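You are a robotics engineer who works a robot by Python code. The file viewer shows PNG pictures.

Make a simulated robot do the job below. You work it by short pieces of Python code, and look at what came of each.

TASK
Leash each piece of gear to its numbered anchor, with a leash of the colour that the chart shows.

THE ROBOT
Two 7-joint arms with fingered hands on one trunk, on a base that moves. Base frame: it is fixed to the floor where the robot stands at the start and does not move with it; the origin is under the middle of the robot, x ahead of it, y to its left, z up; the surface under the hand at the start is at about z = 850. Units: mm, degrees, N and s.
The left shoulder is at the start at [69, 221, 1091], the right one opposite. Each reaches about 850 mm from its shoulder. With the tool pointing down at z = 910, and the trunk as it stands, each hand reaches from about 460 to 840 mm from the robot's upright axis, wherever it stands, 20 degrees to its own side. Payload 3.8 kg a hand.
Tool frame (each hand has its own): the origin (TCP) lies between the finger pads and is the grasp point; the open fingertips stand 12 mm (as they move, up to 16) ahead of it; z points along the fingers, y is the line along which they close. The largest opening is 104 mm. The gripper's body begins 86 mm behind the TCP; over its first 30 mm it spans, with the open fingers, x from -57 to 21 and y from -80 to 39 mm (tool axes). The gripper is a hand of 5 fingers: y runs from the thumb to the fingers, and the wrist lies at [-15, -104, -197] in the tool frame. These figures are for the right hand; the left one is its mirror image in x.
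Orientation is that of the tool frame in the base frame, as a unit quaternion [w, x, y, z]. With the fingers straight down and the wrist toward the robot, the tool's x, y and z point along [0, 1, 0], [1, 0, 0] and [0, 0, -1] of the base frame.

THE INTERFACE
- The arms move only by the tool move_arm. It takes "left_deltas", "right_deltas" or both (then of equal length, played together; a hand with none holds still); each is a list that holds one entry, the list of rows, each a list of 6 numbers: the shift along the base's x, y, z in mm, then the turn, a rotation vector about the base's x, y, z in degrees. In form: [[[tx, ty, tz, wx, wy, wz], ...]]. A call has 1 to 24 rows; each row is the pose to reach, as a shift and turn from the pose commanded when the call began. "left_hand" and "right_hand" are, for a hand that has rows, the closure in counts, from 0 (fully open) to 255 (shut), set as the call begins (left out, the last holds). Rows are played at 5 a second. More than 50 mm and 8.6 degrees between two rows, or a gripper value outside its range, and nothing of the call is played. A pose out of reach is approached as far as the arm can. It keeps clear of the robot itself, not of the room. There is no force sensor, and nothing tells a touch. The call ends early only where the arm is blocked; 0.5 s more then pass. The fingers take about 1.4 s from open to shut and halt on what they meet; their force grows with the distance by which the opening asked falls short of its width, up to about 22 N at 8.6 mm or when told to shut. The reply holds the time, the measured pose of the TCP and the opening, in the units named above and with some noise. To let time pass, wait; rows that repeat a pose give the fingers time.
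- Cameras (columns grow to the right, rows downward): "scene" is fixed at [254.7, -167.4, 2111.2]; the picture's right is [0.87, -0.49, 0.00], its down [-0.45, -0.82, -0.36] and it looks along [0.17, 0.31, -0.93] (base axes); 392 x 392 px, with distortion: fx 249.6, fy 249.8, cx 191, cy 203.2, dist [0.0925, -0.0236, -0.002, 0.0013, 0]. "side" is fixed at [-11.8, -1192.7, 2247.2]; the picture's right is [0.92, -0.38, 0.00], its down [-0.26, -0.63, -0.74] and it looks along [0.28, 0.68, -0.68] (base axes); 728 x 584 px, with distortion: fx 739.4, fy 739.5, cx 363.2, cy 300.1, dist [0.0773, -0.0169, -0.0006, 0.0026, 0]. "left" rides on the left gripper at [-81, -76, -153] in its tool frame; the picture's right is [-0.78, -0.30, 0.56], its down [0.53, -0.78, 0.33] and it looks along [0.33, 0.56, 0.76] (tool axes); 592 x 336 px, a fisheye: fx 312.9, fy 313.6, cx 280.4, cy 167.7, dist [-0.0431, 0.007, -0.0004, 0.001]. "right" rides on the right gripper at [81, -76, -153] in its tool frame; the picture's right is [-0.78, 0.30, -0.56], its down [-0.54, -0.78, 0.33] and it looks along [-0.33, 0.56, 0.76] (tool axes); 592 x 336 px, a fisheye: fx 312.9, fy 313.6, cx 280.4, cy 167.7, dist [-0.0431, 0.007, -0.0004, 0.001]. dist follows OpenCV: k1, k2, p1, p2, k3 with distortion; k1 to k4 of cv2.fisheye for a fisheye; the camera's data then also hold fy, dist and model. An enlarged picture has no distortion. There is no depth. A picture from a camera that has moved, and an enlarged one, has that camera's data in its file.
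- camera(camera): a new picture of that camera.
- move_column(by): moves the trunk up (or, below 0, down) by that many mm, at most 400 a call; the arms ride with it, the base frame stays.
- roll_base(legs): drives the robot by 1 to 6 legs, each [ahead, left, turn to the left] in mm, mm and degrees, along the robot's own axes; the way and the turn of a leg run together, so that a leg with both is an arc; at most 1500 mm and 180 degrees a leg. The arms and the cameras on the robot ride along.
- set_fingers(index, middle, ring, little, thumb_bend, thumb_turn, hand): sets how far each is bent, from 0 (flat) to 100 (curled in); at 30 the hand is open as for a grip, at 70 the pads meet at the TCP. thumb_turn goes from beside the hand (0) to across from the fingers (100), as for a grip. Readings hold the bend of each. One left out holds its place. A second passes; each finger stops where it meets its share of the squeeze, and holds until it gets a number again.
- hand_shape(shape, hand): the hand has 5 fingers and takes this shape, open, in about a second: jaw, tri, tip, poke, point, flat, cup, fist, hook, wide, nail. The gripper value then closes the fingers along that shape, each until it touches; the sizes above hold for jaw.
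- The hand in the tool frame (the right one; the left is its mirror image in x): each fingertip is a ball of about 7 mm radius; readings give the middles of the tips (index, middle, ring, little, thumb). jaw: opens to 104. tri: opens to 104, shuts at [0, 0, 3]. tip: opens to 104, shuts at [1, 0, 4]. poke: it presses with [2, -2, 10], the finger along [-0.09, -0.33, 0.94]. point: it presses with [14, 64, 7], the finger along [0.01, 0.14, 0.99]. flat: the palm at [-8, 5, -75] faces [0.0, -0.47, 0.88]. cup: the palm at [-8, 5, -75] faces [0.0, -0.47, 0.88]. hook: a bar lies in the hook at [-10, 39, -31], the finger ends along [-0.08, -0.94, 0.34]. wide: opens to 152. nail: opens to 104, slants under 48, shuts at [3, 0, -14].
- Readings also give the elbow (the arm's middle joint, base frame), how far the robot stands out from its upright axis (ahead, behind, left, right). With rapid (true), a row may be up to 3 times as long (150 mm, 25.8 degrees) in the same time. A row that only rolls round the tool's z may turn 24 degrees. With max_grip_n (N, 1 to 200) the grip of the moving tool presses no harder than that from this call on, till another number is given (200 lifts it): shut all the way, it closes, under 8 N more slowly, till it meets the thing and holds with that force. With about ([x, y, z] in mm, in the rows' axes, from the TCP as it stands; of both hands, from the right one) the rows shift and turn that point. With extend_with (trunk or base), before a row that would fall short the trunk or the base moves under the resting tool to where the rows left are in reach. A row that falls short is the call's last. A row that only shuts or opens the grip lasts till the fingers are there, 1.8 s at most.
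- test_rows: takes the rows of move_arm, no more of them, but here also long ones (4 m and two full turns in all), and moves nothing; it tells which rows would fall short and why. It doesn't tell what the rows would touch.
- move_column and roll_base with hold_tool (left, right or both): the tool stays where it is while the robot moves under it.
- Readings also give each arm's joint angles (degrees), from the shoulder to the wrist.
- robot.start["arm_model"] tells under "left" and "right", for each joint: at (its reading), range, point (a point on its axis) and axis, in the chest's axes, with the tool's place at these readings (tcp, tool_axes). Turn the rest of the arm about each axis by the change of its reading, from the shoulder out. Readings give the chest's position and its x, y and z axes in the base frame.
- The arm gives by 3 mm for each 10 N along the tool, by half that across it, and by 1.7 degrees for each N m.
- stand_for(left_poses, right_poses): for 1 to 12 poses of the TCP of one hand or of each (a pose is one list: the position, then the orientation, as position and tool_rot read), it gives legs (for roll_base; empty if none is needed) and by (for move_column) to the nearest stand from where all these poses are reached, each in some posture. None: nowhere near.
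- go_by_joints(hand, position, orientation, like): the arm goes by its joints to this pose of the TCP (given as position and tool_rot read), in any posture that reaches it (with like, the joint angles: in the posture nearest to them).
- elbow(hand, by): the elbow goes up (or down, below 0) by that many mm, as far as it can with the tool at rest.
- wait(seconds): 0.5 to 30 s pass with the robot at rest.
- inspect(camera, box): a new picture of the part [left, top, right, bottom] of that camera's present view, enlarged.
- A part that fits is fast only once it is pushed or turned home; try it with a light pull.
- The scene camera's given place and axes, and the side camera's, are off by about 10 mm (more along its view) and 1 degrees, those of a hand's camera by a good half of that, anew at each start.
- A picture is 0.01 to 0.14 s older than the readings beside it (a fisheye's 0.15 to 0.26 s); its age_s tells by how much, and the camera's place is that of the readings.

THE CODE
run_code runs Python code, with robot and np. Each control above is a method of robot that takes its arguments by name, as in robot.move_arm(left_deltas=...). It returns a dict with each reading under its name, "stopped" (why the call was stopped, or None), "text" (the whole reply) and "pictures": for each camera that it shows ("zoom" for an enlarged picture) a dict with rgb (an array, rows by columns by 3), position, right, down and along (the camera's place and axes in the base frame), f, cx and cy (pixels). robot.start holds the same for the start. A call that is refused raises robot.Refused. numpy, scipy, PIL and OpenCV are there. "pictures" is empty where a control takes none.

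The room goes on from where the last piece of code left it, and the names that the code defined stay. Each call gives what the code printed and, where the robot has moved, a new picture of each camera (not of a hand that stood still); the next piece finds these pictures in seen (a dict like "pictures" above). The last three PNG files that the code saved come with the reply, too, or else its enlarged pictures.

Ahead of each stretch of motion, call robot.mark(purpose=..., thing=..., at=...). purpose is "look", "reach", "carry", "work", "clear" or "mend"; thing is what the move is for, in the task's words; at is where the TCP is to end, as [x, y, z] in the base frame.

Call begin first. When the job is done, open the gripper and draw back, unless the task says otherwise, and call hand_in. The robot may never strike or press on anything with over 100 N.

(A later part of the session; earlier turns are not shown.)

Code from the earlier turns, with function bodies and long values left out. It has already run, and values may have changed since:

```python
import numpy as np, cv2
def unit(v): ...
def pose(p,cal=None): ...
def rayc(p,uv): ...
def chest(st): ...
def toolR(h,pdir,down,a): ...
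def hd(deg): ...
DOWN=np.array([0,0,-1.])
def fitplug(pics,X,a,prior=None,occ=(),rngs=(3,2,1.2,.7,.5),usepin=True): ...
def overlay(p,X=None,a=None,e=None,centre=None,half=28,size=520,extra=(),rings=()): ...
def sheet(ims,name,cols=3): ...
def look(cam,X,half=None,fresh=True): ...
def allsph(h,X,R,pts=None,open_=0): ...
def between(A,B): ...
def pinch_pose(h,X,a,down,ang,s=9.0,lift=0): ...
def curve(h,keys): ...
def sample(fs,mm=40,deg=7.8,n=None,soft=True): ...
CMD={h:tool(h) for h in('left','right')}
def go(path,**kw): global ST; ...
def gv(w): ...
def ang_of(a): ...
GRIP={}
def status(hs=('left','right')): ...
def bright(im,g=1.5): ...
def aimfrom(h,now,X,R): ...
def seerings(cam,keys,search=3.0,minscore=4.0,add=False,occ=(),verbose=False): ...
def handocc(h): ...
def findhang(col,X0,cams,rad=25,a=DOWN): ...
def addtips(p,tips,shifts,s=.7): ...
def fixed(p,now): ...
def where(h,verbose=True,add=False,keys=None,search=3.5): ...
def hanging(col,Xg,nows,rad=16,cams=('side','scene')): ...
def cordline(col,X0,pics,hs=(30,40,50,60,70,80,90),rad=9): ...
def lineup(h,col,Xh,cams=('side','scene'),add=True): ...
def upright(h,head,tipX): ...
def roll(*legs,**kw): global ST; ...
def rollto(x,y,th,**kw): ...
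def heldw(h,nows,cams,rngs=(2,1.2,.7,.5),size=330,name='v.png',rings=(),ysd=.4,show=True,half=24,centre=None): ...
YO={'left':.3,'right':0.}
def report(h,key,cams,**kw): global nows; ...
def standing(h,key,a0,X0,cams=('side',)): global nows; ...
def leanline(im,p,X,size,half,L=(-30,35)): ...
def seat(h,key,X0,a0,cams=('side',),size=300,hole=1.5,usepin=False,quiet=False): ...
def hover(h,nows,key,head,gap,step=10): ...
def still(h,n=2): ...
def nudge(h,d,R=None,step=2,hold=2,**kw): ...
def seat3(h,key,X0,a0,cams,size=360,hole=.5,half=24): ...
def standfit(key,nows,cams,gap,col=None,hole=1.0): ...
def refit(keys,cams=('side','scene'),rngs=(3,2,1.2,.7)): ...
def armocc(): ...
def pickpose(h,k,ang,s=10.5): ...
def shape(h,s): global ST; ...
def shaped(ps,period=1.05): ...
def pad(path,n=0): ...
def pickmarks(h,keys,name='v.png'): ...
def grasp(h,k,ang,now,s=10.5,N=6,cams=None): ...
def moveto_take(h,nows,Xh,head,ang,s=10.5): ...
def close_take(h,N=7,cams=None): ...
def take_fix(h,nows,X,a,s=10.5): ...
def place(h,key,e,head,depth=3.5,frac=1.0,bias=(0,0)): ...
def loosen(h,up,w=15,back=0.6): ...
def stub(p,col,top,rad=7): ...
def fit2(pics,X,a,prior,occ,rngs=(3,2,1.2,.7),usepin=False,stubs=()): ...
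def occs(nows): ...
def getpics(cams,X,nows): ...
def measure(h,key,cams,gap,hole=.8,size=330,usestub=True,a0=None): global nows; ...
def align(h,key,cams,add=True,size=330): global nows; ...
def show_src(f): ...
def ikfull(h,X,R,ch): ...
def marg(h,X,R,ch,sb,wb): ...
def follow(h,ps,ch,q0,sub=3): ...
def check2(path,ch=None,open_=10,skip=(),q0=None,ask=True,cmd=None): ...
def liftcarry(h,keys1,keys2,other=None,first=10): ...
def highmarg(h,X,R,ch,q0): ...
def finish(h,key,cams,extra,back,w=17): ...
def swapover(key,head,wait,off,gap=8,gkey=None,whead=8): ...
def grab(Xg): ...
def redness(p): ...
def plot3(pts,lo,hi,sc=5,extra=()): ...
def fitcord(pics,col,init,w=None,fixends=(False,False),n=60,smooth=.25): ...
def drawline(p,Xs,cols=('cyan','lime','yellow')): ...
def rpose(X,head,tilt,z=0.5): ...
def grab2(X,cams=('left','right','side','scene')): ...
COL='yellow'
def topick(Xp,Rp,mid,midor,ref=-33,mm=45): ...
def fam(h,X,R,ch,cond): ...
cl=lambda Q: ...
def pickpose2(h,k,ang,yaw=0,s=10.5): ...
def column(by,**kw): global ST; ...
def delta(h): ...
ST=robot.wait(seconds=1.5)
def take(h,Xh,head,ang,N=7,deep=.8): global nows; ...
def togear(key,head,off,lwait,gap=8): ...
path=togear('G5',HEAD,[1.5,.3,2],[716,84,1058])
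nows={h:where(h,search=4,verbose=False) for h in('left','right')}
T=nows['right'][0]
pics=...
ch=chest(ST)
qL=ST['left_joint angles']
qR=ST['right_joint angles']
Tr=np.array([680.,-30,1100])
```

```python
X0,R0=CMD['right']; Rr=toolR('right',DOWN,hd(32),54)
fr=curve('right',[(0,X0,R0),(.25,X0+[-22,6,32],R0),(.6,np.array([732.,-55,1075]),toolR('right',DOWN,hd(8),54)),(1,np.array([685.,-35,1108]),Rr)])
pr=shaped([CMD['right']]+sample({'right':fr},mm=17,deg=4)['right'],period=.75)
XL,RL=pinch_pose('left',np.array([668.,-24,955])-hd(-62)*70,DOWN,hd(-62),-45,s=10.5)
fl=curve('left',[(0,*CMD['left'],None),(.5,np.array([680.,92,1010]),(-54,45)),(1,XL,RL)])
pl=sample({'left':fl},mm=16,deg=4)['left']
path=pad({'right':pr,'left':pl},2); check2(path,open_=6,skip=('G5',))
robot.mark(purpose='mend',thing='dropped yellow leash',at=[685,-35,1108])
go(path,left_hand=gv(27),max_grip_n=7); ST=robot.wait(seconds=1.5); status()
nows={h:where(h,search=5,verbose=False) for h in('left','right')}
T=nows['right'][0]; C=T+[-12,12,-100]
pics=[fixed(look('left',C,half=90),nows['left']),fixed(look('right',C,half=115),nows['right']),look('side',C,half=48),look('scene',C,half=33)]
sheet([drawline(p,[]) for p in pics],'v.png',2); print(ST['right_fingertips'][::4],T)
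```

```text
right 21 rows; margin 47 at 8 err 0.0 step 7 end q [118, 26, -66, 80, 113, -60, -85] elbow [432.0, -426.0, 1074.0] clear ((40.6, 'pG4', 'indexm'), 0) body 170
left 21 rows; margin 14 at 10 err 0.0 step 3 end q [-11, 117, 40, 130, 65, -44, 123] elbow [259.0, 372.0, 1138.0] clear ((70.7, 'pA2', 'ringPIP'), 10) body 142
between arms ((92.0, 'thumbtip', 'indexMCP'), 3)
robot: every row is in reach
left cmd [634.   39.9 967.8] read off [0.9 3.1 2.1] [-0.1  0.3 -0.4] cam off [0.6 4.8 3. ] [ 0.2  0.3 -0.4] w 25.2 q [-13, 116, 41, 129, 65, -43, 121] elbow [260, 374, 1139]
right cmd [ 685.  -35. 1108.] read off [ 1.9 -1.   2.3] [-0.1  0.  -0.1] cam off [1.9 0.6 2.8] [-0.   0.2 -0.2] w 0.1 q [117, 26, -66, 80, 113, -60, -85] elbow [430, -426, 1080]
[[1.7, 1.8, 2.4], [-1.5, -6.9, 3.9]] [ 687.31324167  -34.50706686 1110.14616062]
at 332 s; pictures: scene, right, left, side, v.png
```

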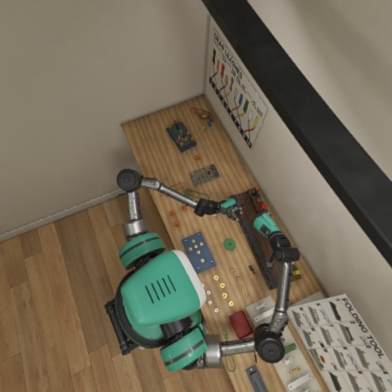

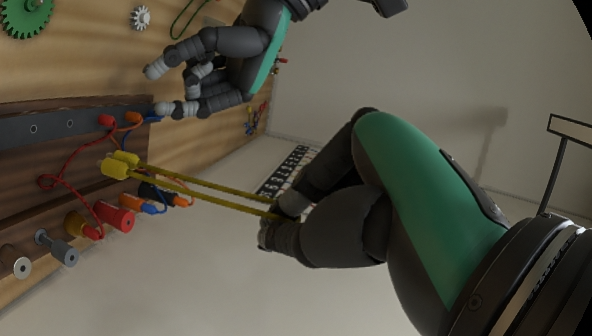

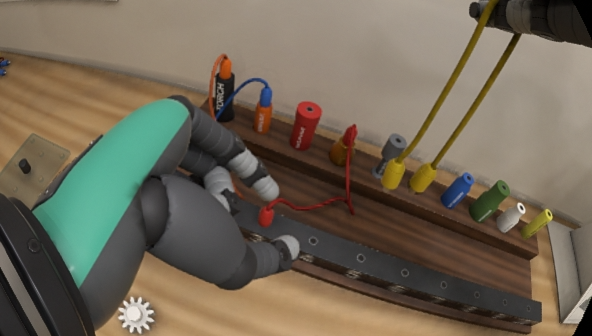

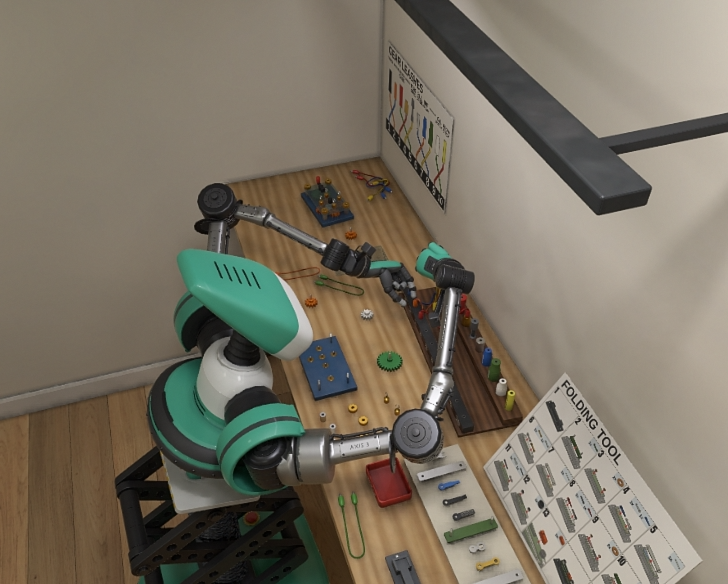

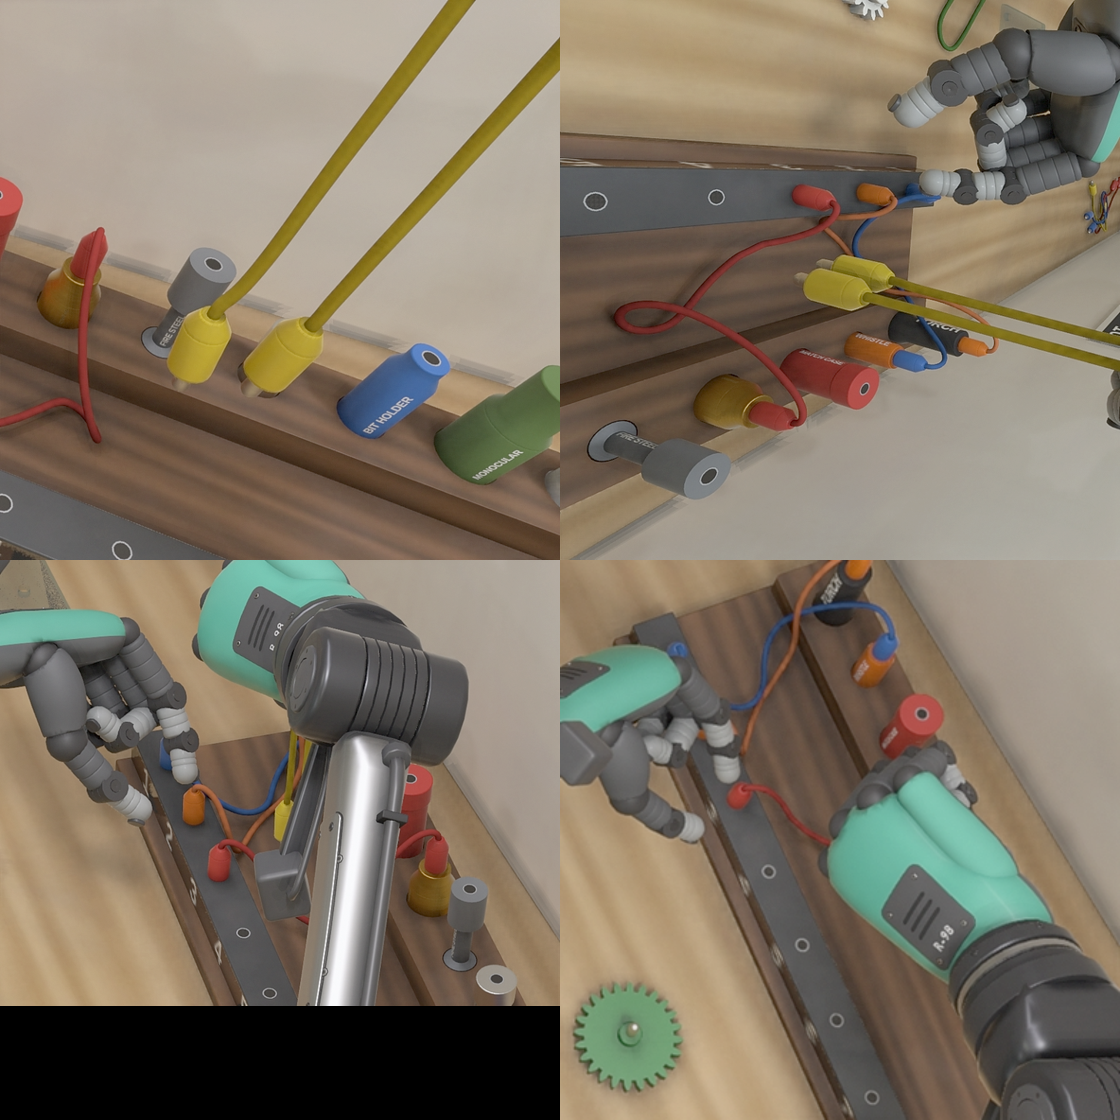

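```python
pl_,pr_=pics[0],pics[1]
def px(p,u,v,W=560): s=p['rgb'].shape[1]/W; return np.array([u*s,v*s])
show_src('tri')
def tri2(obs_):
    A=np.zeros((3,3)); b=np.zeros(3)
    for p,uv in obs_:
        C,R=pose(p); d=R@rayc(p,uv); M=np.eye(3)-np.outer(d,d); A+=M; b+=M@C
    return np.linalg.solve(A,b)
XA=tri2([(pl_,px(pl_,187,368)),(pr_,px(pr_,838-560,268))]); XB=tri2([(pl_,px(pl_,263,377)),(pr_,px(pr_,810-560,284))]); print(XA,XB)
out=[]; res=[]
for X0 in(XA,XB):
    pp=getpics(['left','right'],X0+[0,0,8],nows); X,a,info=fitplug(pp,X0,DOWN,rngs=(3,2,1.2,.7)); res.append((X,a)); print(X.round(1),a.round(3),info['n'],round(info['rms'],2))
    out+=[bright(overlay(p,X,a,half=30,size=300)) for p in pp]
sheet(out,'v.png',4); d=res[1][0]-res[0][0]; print(np.linalg.norm(d[:2]),ang_of(d))
```

```text
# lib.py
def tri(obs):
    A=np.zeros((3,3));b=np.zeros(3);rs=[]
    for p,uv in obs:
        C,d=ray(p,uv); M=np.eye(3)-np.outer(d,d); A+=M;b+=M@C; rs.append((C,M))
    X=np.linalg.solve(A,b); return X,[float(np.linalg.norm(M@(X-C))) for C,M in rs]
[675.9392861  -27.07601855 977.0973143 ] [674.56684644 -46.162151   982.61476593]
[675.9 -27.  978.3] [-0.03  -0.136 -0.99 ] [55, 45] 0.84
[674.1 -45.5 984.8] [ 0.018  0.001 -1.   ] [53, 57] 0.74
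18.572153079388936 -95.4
at 332 s; pictures: v.png
```

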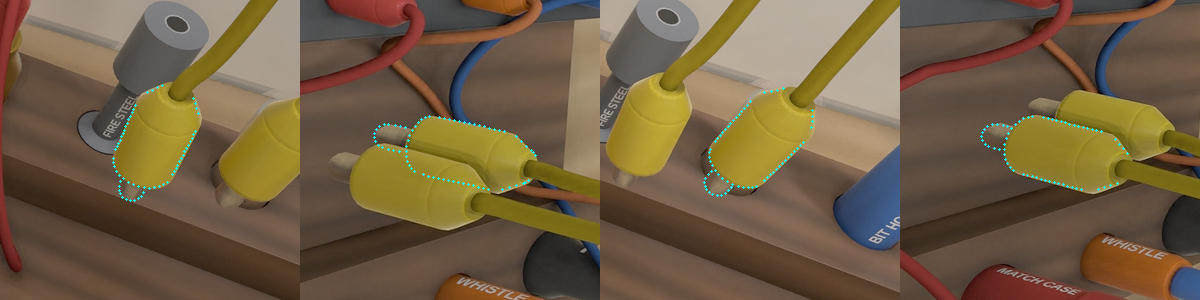

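```python
Xh,ah=res[0]; XB=res[1][0]
for LH in(-62,-70,-78):
    XL,RL=pinch_pose('left',Xh,ah,hd(LH),-45,s=10); n,c,r=allsph('left',XL,RL,None,14); B=np.array([XB+[0,0,z] for z in range(0,120,3)]); rb=np.where(np.arange(0,120,3)<20,6,2)
    print(LH,between(allsph('left',XL,RL,None,14),allsph('right',*nows['right'],None,-14)),(np.linalg.norm(c[:,None]-B[None],axis=-1)-r[:,None]-rb).min().round(1),highmarg('left',XL,RL,ch,ST['left_joint angles']))
LH=-70
XL,RL=pinch_pose('left',Xh+hd(LH)*.8,unit(ah+DOWN*.6),hd(LH),-45,s=10); XL=XL-RL[:,1]*YO['left']
Xc,Rc=aimfrom('left',nows['left'],XL,RL)
f=curve('left',[(0,*CMD['left'],None),(.6,Xc-hd(LH)*30,Rc),(1,Xc,Rc)])
path=pad(sample({'left':f},mm=13,deg=6),2); check2(path,open_=12)
```

```text
-62 (34.4, 'cam', 'MCPs') 5.9 (23, [-37, 124, 68, 119, 65, -49, 127])
-70 (43.6, 'cam', 'MCPs') 8.4 (24, [-36, 123, 65, 117, 72, -39, 114])
-78 (52.9, 'cam', 'MCPs') 10.7 (25, [-36, 122, 63, 114, 84, -32, 97])
left 10 rows; margin 15 at 0 err 0.0 step 3 end q [-23, 130, 49, 117, 71, -33, 122] elbow [312.0, 330.0, 1166.0] clear ((67.7, 'pA3', 'litPIP'), 6) body 152
between arms ((33.8, 'cam', 'MCPs'), 7)
robot: every row is in reach
at 332 s; pictures: scene, side
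```

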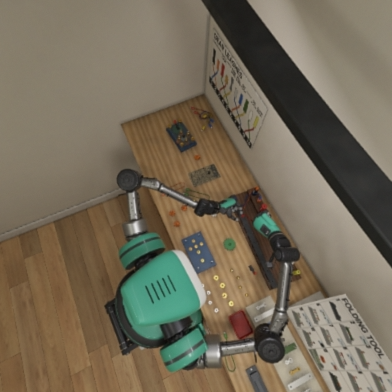

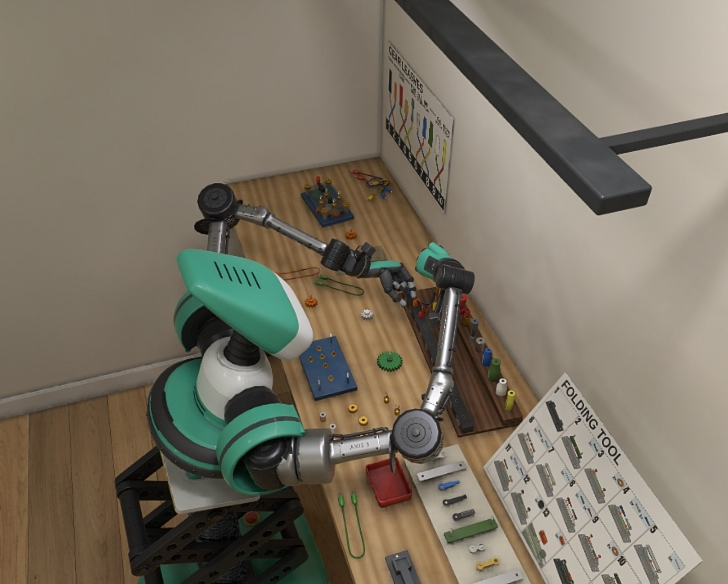

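```python
robot.mark(purpose='mend',thing='hanging yellow plug',at=Xc.tolist())
go(path); status(['left'])
nows={h:where(h,search=4,verbose=False) for h in('left','right')}
def between_fingers(h,Xh,ah,cams,extra_occ=(),size=380):
    pics=getpics(cams,Xh-8*ah,nows); sg=1 if h=='right' else -1
    X,a,info=fitplug(pics,Xh,ah,occ=occs(nows)+list(extra_occ),rngs=(5,4,3,2,1.2,.7)); T,R=nows[h]; x=(X-T)@R; aa=a@R; s=np.dot(x-[0,0,3.3],aa); c=x-s*aa-[0,0,3.3]
    f=unit(np.array([0,0,1.])-aa[2]*aa); GRIP[h]=(np.array([0,YO[h],3.3])+s*aa,aa)
    print(X.round(1),a.round(3),info['n'],round(info['rms'],2),'s',s.round(1),'delta',round(c@f,1),'side',round(c[1],1),'base',(R@c).round(1),'angle',np.degrees(np.arctan2(sg*aa[0],aa[2])).round(1),np.degrees(np.arcsin(aa[1])).round(1))
    tw=T+np.array(ST[h+'_fingertips'])[[0,4]]@R.T
    sheet([bright(overlay(p,X,a,half=30,size=size,extra=[(t,7) for t in tw])) for p in pics],'v.png',4); return X,a,R@c,s
X,a,c,s=between_fingers('left',Xh,ah,['left','right','side'],[(XB+[0,0,z],7) for z in(3,10,17)])
```

```text
left cmd [673.6 -29.4 988.3] read off [2.4 1.8 0.6] [-0.1  0.3 -0.3] cam off [ 0.3  2.4 -0.1] [-0.1  0.2 -0.2] w 25.2 q [-21, 131, 47, 117, 74, -31, 120] elbow [309, 328, 1170]
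[675.7 -26.6 977.9] [-0.021 -0.123 -0.992] [52, 41, 35] 0.82 s 8.9 delta -2.9 side 1.8 base [ 0.7  3.4 -0.4] angle -43.1 -0.8
at 334 s; pictures: scene, left, side, v.png
```

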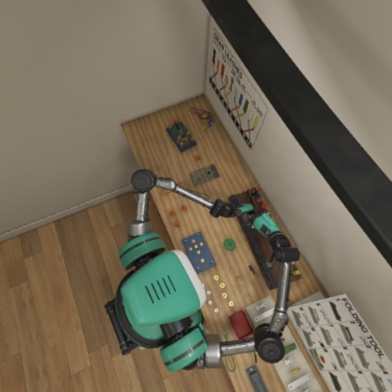

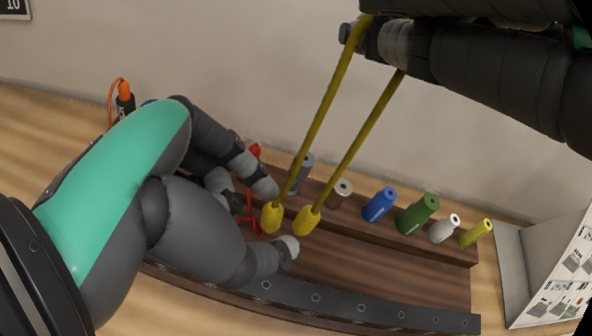

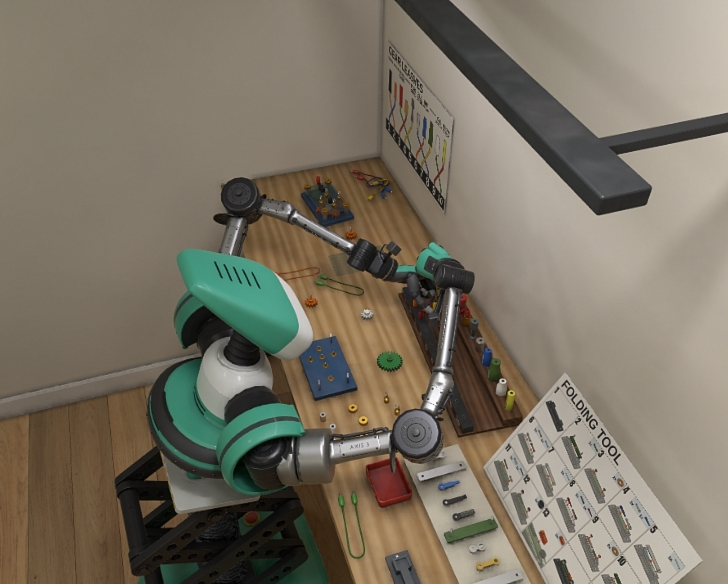

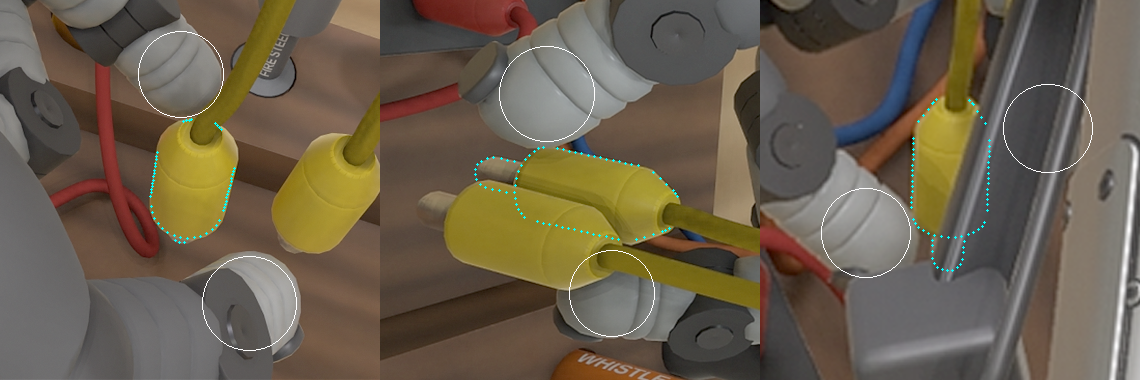

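```python
nudge('left',-hd(LH)*2.0+[0,0,1.2],hold=0)
def closecheck(h,N,cams,extra_occ=()):
    global nows
    go({h:still(h,1)},**{h+'_hand':255},max_grip_n=N)
    nows={k:where(k,search=4,verbose=False) for k in('left','right')}
    return gripcheck(h,cams)
def gripcheck(h,cams,name='v.png'):
    t=np.array(ST[h+'_fingertips'])[[0,4]]; print(h,'tips',t.tolist(),'apart',round(t[0,1]-t[1,1],1),'w',ST[h+'_grip_width'])
    X,a=heldw(h,nows,cams,rngs=(3,2,1.2,.7),size=330,ysd=1.5,name=name); print('delta',delta(h)); return X,a
X,a=closecheck('left',6,['left','right','side'])
```

```text
left tips [[-1.1, 9.8, 3.7], [0.1, -13.0, 2.5]] apart 22.8 w 8.9
left plug: face [8.83 0.31 9.8 ] s 11.3 axis at [0.8 0.4 1.8] angle -45.0 skew -0.4 | n [30, 28, 20] rms 0.82 sd [0.06 0.05 0.05] bias [ 0.19  0.12 -0.01]
delta -1.6
at 336 s; pictures: scene, left, side, v.png
```

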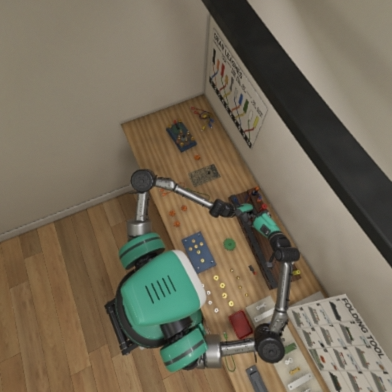

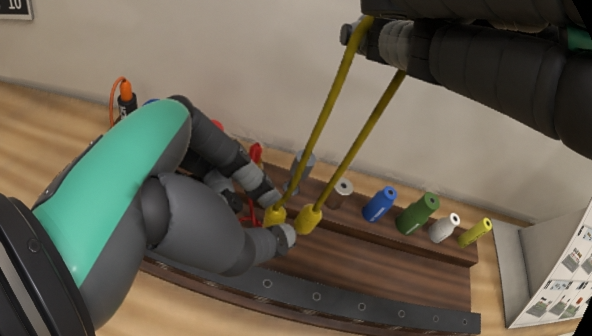

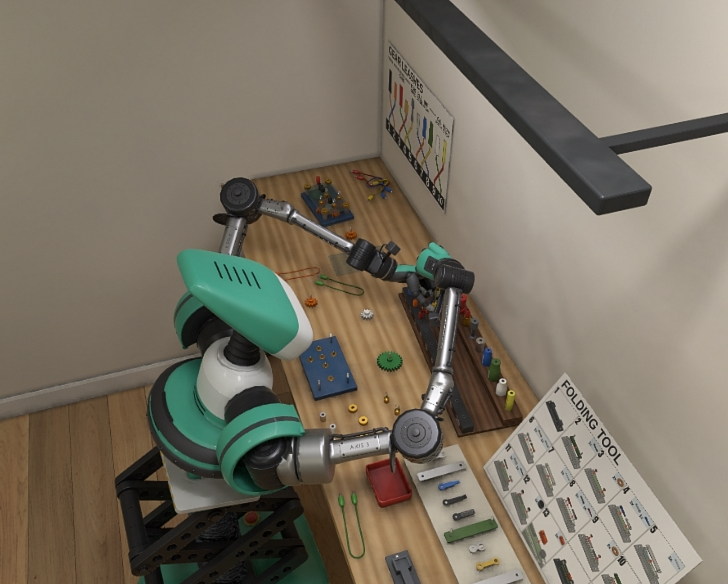

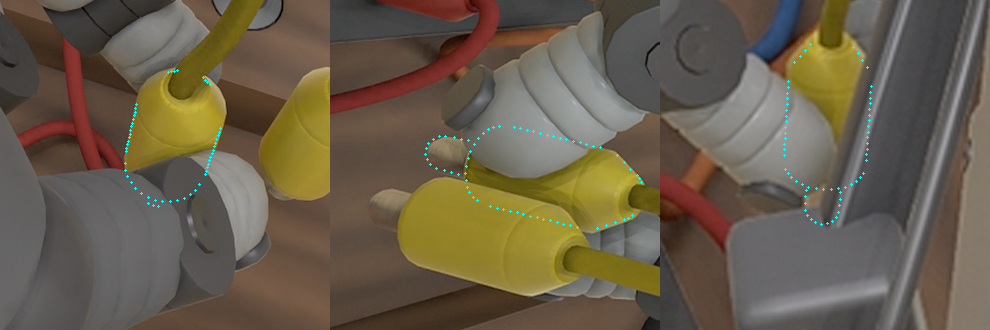

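```python
HO=np.array([648.,0,1212])
fl=curve('left',[(0,*CMD['left'],None),(.25,np.array([672.,35,1020]),(-72,45)),(.55,np.array([668.,72,1110]),(-70,45)),(.8,np.array([658.,50,1190]),(-60,45)),(1,HO,(-52,45))])
Rr2=toolR('right',DOWN,hd(22),54)
fr=curve('right',[(0,*CMD['right'],None),(.4,np.array([680.,-35,1098]),CMD['right'][1]),(1,np.array([658.,-16,1078]),Rr2)])
path=pad(sample({'left':fl,'right':fr},mm=22,deg=4),2); check2(path,open_=0)
print([round(np.linalg.norm(a[0]+[0,0,12]-b[0]-b[1]@[3,17,-8])) for a,b in zip(path['left'],path['right'])])
print([between(allsph('left',*a,None,0),allsph('right',*b,None,-10))[0] for a,b in zip(path['left'],path['right'])])
```

```text
left 18 rows; margin 7 at 15 err 0.0 step 9 end q [-9, 138, 68, 99, 96, -69, 111] elbow [279.0, 295.0, 1229.0] clear ((71.7, 'pA3', 'litPIP'), 0) body 56
right 18 rows; margin 49 at 15 err 0.0 step 4 end q [119, 30, -74, 95, 98, -49, -61] elbow [421.0, -443.0, 1085.0] clear ((127.2, 'tray', 'elbow'), 7) body 163
between arms ((32.0, 'thumbtip', 'palm'), 15)
robot: every row is in reach
[106, 102, 98, 94, 90, 89, 92, 96, 100, 106, 114, 124, 133, 138, 142, 144, 144, 144]
[42.3, 56.4, 69.8, 75.6, 74.9, 72.6, 71.0, 69.8, 64.8, 57.6, 54.7, 50.5, 47.4, 38.6, 33.8, 32.0, 32.0, 32.0]
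at 336 s; pictures: scene, side
```

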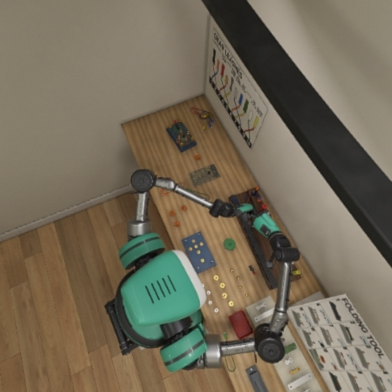

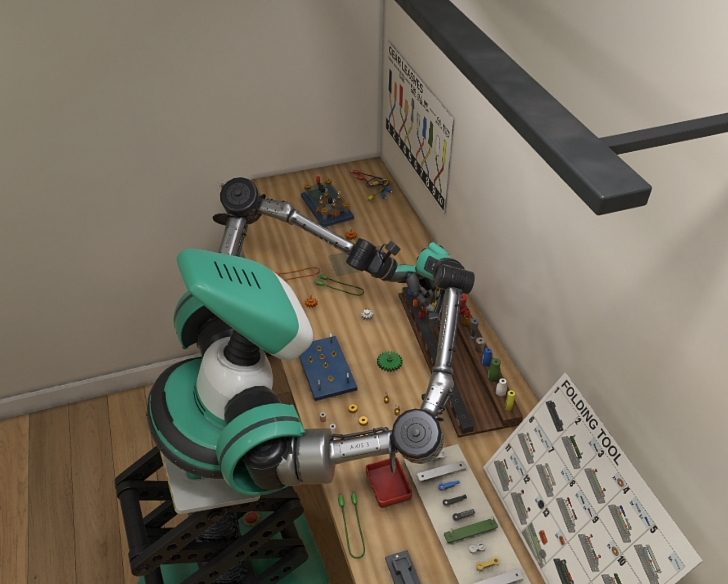

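```python
fl=curve('left',[(0,*CMD['left'],None),(.25,np.array([672.,35,1020]),(-72,45)),(.55,np.array([668.,72,1110]),(-70,45)),(.8,np.array([660.,50,1190]),(-62,45)),(1,HO,(-56,45))])
fr=curve('right',[(0,*CMD['right'],None),(.4,np.array([680.,-35,1100]),CMD['right'][1]),(1,np.array([657.,-18,1086]),toolR('right',DOWN,hd(26),54))])
path=pad(sample({'left':fl,'right':fr},mm=22,deg=4),2); check2(path,open_=0,ask=False)
robot.mark(purpose='mend',thing='yellow leash',at=HO.tolist())
go(path); 
nows={h:where(h,search=5,verbose=False) for h in('left','right')}
T=nows['right'][0]
pics=[fixed(look('left',T,half=60),nows['left']),fixed(look('right',T+[0,0,-30],half=150),nows['right']),look('side',T+[0,0,-10],half=60),look('scene',T+[0,0,-10],half=40)]
sheet([drawline(p,[]) for p in pics],'v.png',2); print(ST['left_fingertips'][::4],T)
```

```text
left 18 rows; margin 9 at 15 err 0.0 step 9 end q [-9, 137, 66, 98, 99, -66, 106] elbow [276.0, 300.0, 1226.0] clear ((71.7, 'pA3', 'litPIP'), 0) body 63
right 18 rows; margin 49 at 0 err 0.0 step 3 end q [118, 30, -71, 93, 104, -51, -69] elbow [423.0, -442.0, 1080.0] clear ((128.4, 'tray', 'elbow'), 7) body 169
between arms ((27.9, 'thumbtip', 'palm'), 15)
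[[-0.8, 9.1, 3.9], [0.2, -11.9, 3.0]] [ 659.34963698  -18.90821037 1087.31745657]
at 340 s; pictures: scene, right, left, side, v.png
```

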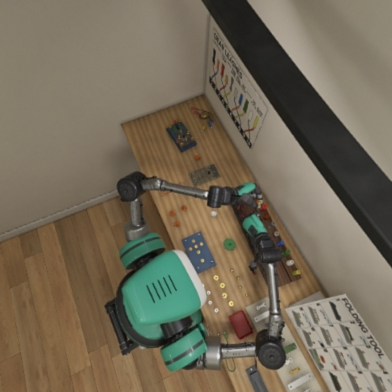

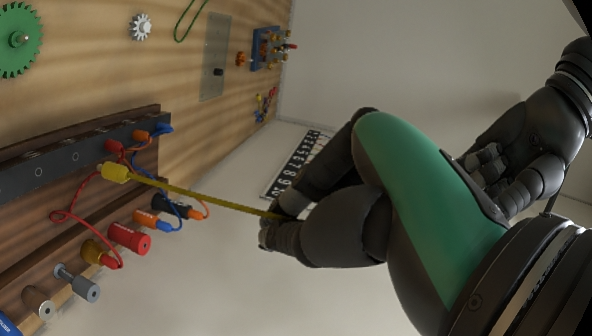

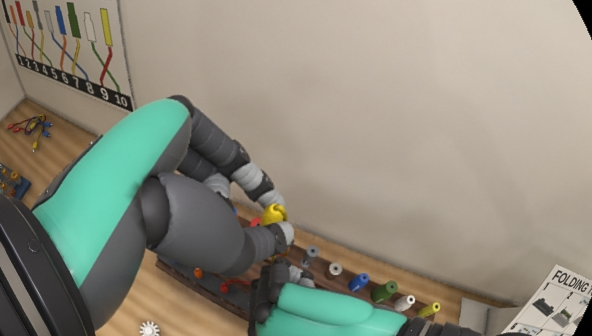

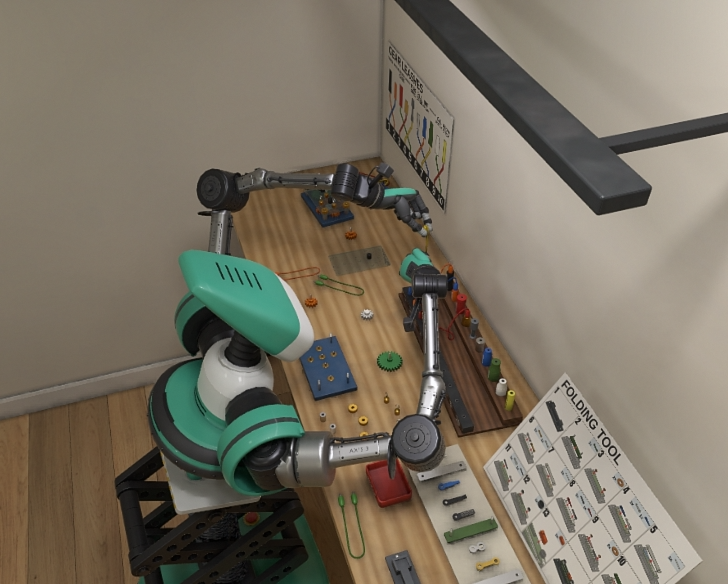

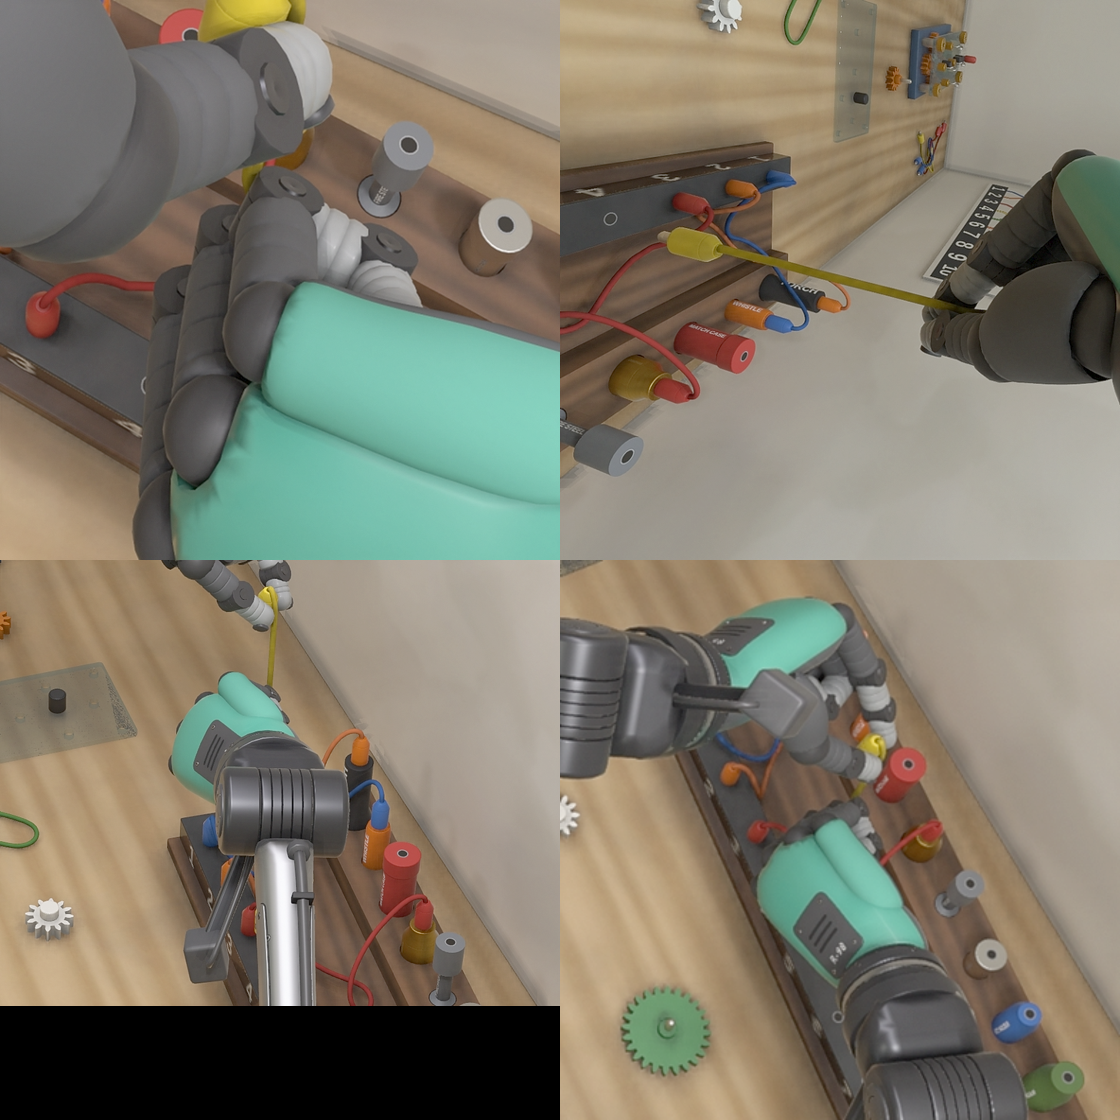

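```python
X0,R0=CMD['right']
Xpre,Rpre=pinch_pose('right',np.array([653.,-10,961])-40*hd(8),DOWN,hd(8),54,s=10.5)
f=curve('right',[(0,X0,R0),(.25,X0-hd(26)*20+[0,3,-12],R0),(1,Xpre,Rpre)])
path=pad({'right':[CMD['right']]*2+sample({'right':f},mm=18,deg=4)['right']},2); check2(path,open_=12,ask=False)
robot.mark(purpose='reach',thing='free plug of the yellow leash',at=Xpre.tolist())
go(path,right_hand=gv(28),max_grip_n=7); ST=robot.wait(seconds=1.5)
nows={h:where(h,search=5,verbose=False) for h in('right','left')}
Xh,ah,pics=hanging(COL,np.array([655.,-10,961]),nows,rad=18)
sheet([bright(overlay(p,Xh,ah,half=40,size=300)) for p in pics],'v1.png',4)
X,a=gripcheck('left',['left','side','scene']); print(nows['left'][0],X-21*a)
```

```text
right 13 rows; margin 26 at 10 err 0.0 step 9 end q [117, 34, -85, 118, 60, -47, -17] elbow [416.0, -462.0, 1064.0] clear ((89.9, 'post3', 'cam'), 10) body 125
between arms ((23.9, 'thumbtip', 'palm'), 0)
hanging [651.6  -5.4 959.9] [ 0.023  0.005 -1.   ] score 0.78 ['side', 'scene', 'right', 'left'] [53, 43, 59, 43] 0.68 [0.04 0.04 0.04 0.08 0.1 ]
left tips [[-0.8, 9.1, 3.9], [0.2, -11.9, 3.0]] apart 21.0 w 6.0
left plug: face [8.68 2.81 8.63] s 10.3 axis at [1.6 1.9 1.2] angle -43.6 skew 4.8 | n [25, 35, 23] rms 0.85 sd [0.11 0.06 0.16] bias [ 0.01  0.01 -0.02]
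delta -2.8
[ 649.19253625    2.25807874 1213.32747643] [ 649.78625578    3.27567814 1222.00249783]
at 345 s; pictures: scene, right, side, v1.png, v.png
```

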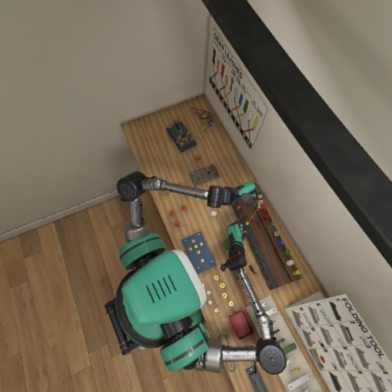

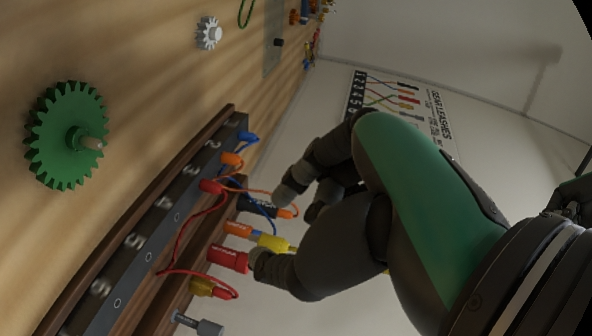

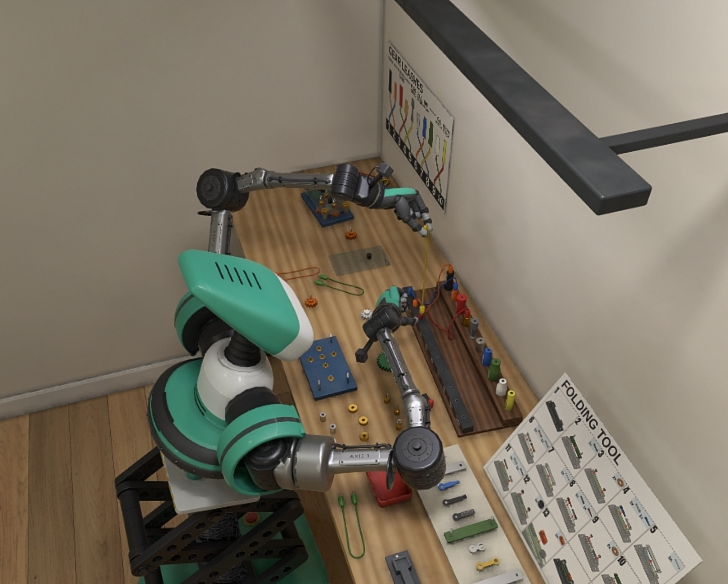

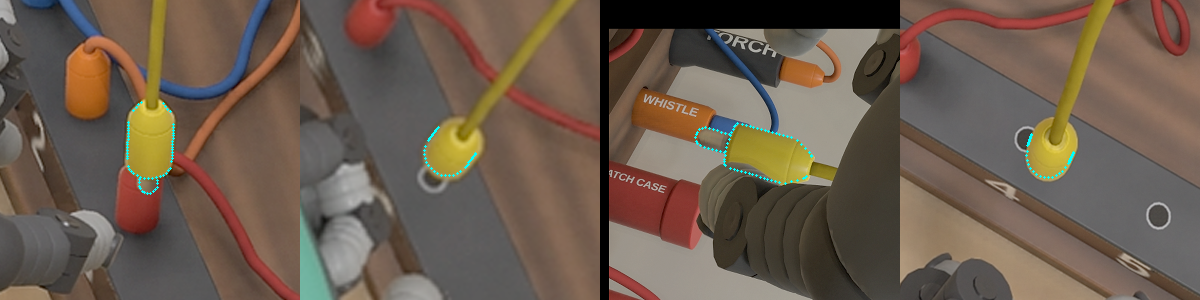

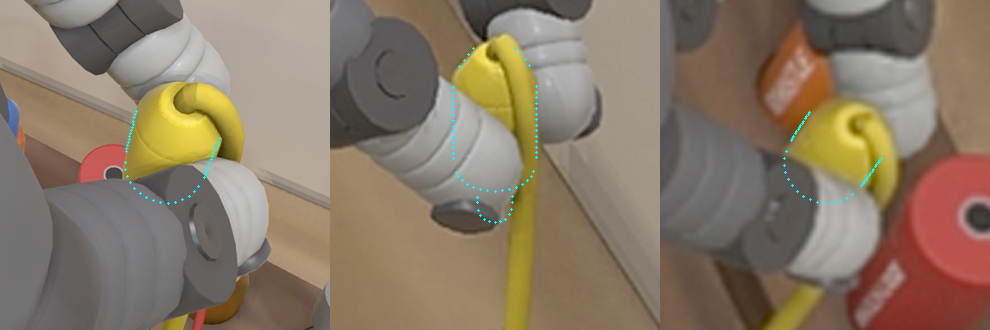

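```python
moveto_take('right',nows,Xh+[.5,0,0],8,54)
nows={h:where(h,search=4,verbose=False) for h in('left','right')}
X,a,c,s=between_fingers('right',Xh,DOWN,['right','side','left','scene'],size=300)
```

```text
[651.8  -4.6 959.9] [ 0.079  0.051 -0.996] [73, 22, 0, 0] 0.66 s 11.0 delta -0.9 side 4.5 base [-1.3  4.3  0.1] angle 49.2 2.7
at 347 s; pictures: scene, right, side, v.png
```

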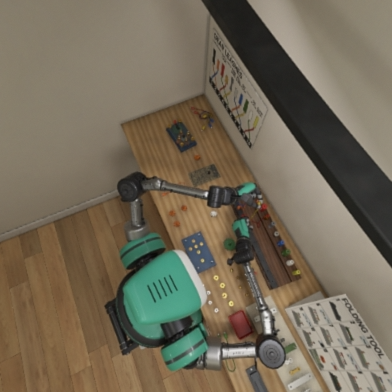

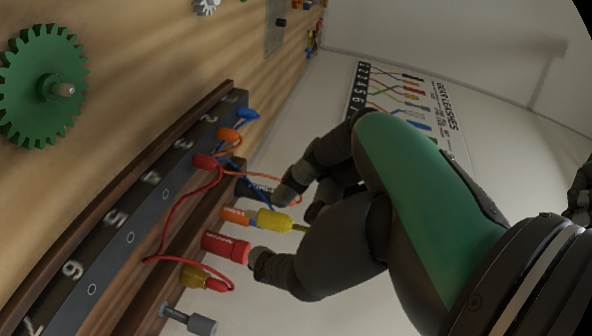

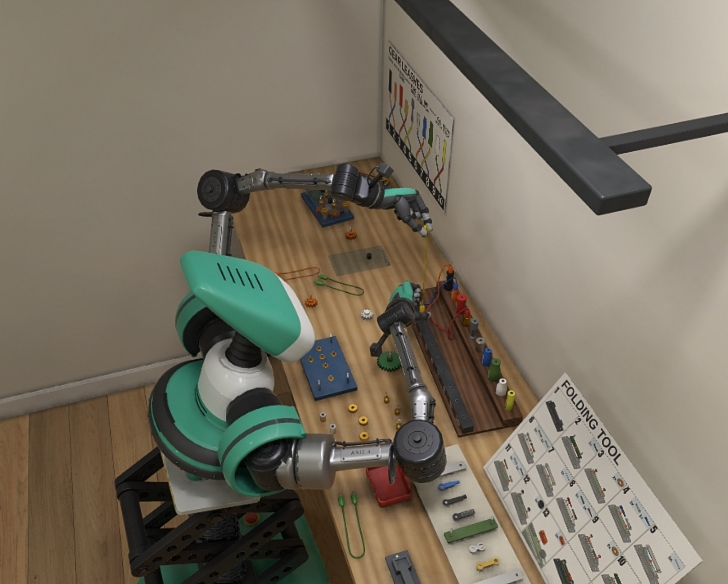

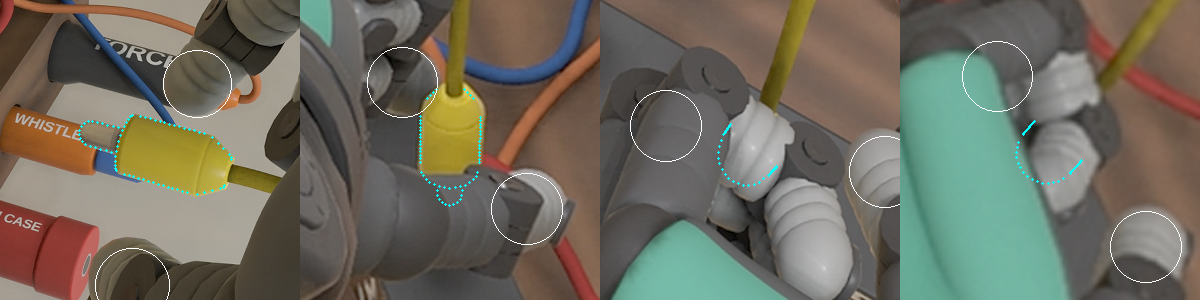

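```python
nudge('right',hd(98)*3.0-hd(8)*.7,hold=0,step=3)
X,a=closecheck('right',7,['right','side'])
path=togear('G5',-5,[2.7,.2,1.5],[716,84,1058])
```

```text
right tips [[2.5, 9.8, 4.0], [-0.5, -12.2, 3.4]] apart 22.0 w 7.7
right plug: face [ 9.16 -0.23  8.42] s 9.3 axis at [1.6 0.1 2.9] angle 53.9 skew -2.3 | n [61, 16] rms 0.89 sd [0.13 0.09 0.05] bias [ 0.01 -0.04]
delta -1.3
right 12 rows; margin 34 at 0 err 0.0 step 4 end q [115, 28, -88, 91, 59, -41, -22] elbow [434.0, -432.0, 1052.0] clear ((40.0, 'pG4', 'indexm'), 9) body 156
left 12 rows; margin 8 at 0 err 0.0 step 4 end q [-20, 126, 57, 109, 74, -58, 120] elbow [296.0, 343.0, 1159.0] clear ((126.2, 'back wall', 'indexPIP'), 9) body 63
between arms ((69.9, 'thumbtip', 'litMCP'), 4)
robot: every row is in reach
[231, 212, 196, 185, 178, 174, 176, 178, 181, 183, 183, 183]
at 349 s; pictures: scene, right, side, v.png
```

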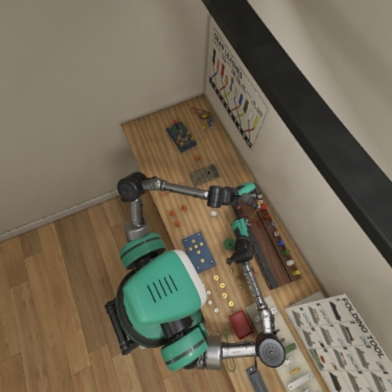

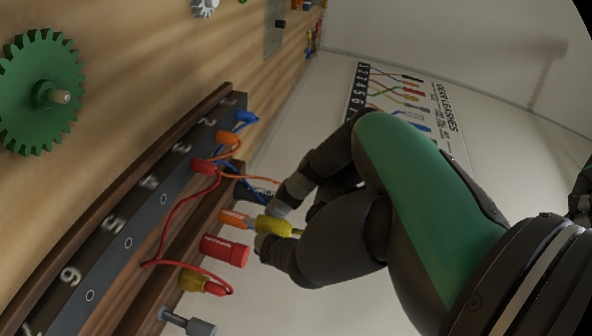

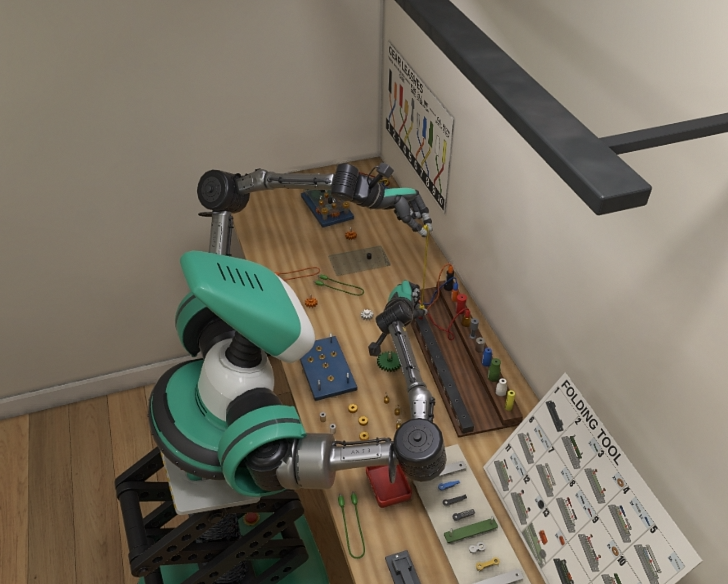

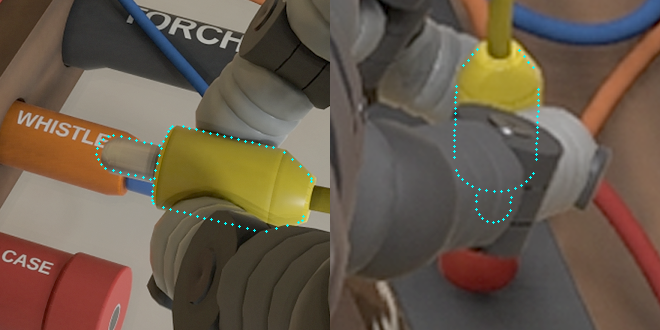

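```python
def lead(path,h,n=2):
    o='left' if h=='right' else 'right'; return pad({h:path[h],o:[CMD[o]]*n+path[o]})
path=lead(path,'left',2); path={h:p[:-1] for h,p in path.items()}; check2(path,open_=0,skip=('G5',),ask=False)
robot.mark(purpose='carry',thing='yellow leash plug to the fire steel',at=path['right'][-1][0].tolist())
go(pad(path,1)); status()
e=align('right','G5',['right','side'])
X,a=gripcheck('left',['left','side','right'],'v1.png')
```

```text
left 13 rows; margin 8 at 0 err 0.0 step 4 end q [-20, 126, 57, 109, 74, -58, 120] elbow [296.0, 343.0, 1159.0] clear ((126.2, 'back wall', 'indexPIP'), 9) body 63
right 13 rows; margin 34 at 1 err 0.0 step 4 end q [115, 28, -88, 91, 59, -41, -22] elbow [434.0, -432.0, 1051.0] clear ((40.0, 'pG4', 'indexm'), 11) body 156
between arms ((67.5, 'thumbtip', 'litMCP'), 5)
left cmd [ 716.   84. 1058.] read off [ 1.8 -0.8  1.8] [-0.2  0.6 -0.6] cam off [0.4 2.5 1.1] [ 0.   0.6 -0.6] w 6.1 q [-10, 131, 45, 108, 80, -51, 120] elbow [281, 329, 1188]
right cmd [768.9 -62.5 962.1] read off [2.3 0.9 1.8] [-0.2  0.3  0. ] cam off [2.5 0.2 2. ] [-0.1  0.3  0.1] w 7.6 q [115, 27, -88, 90, 60, -41, -23] elbow [433, -430, 1054]
right located: off command [2.  1.2 1.6] [-0.16  0.37  0.08] | camera place moved by [-0.46  1.   -0.43 -0.02  0.03  0.01] | marks 6 [0.04 0.03 0.06 0.04 0.02 0.02]
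right plug s 10.1 axis at [0.5 0.6 2.7] angle 52.6 skew -1.5 [60, 17] 0.65 [-0.44, 0.06] | tip-socket [0.17 1.54 8.44] [0.018 0.009]
left tips [[-0.8, 9.1, 3.9], [0.2, -11.9, 3.0]] apart 21.0 w 6.1
Traceback (most recent call last):
  File "code190", line 7, in <module>
    X,a=gripcheck('left',['left','side','right'],'v1.png')
        ~~~~~~~~~^^^^^^^^^^^^^^^^^^^^^^^^^^^^^^^^^^^^^^^^^
  File "code184", line 9, in gripcheck
    X,a=heldw(h,nows,cams,rngs=(3,2,1.2,.7),size=330,ysd=1.5,name=name); print('delta',delta(h)); return X,a
        ~~~~~^^^^^^^^^^^^^^^^^^^^^^^^^^^^^^^^^^^^^^^^^^^^^^^^^^^^^^^^^^
KeyError: 'left'
at 352 s; pictures: scene, right, left, side, v.png
```

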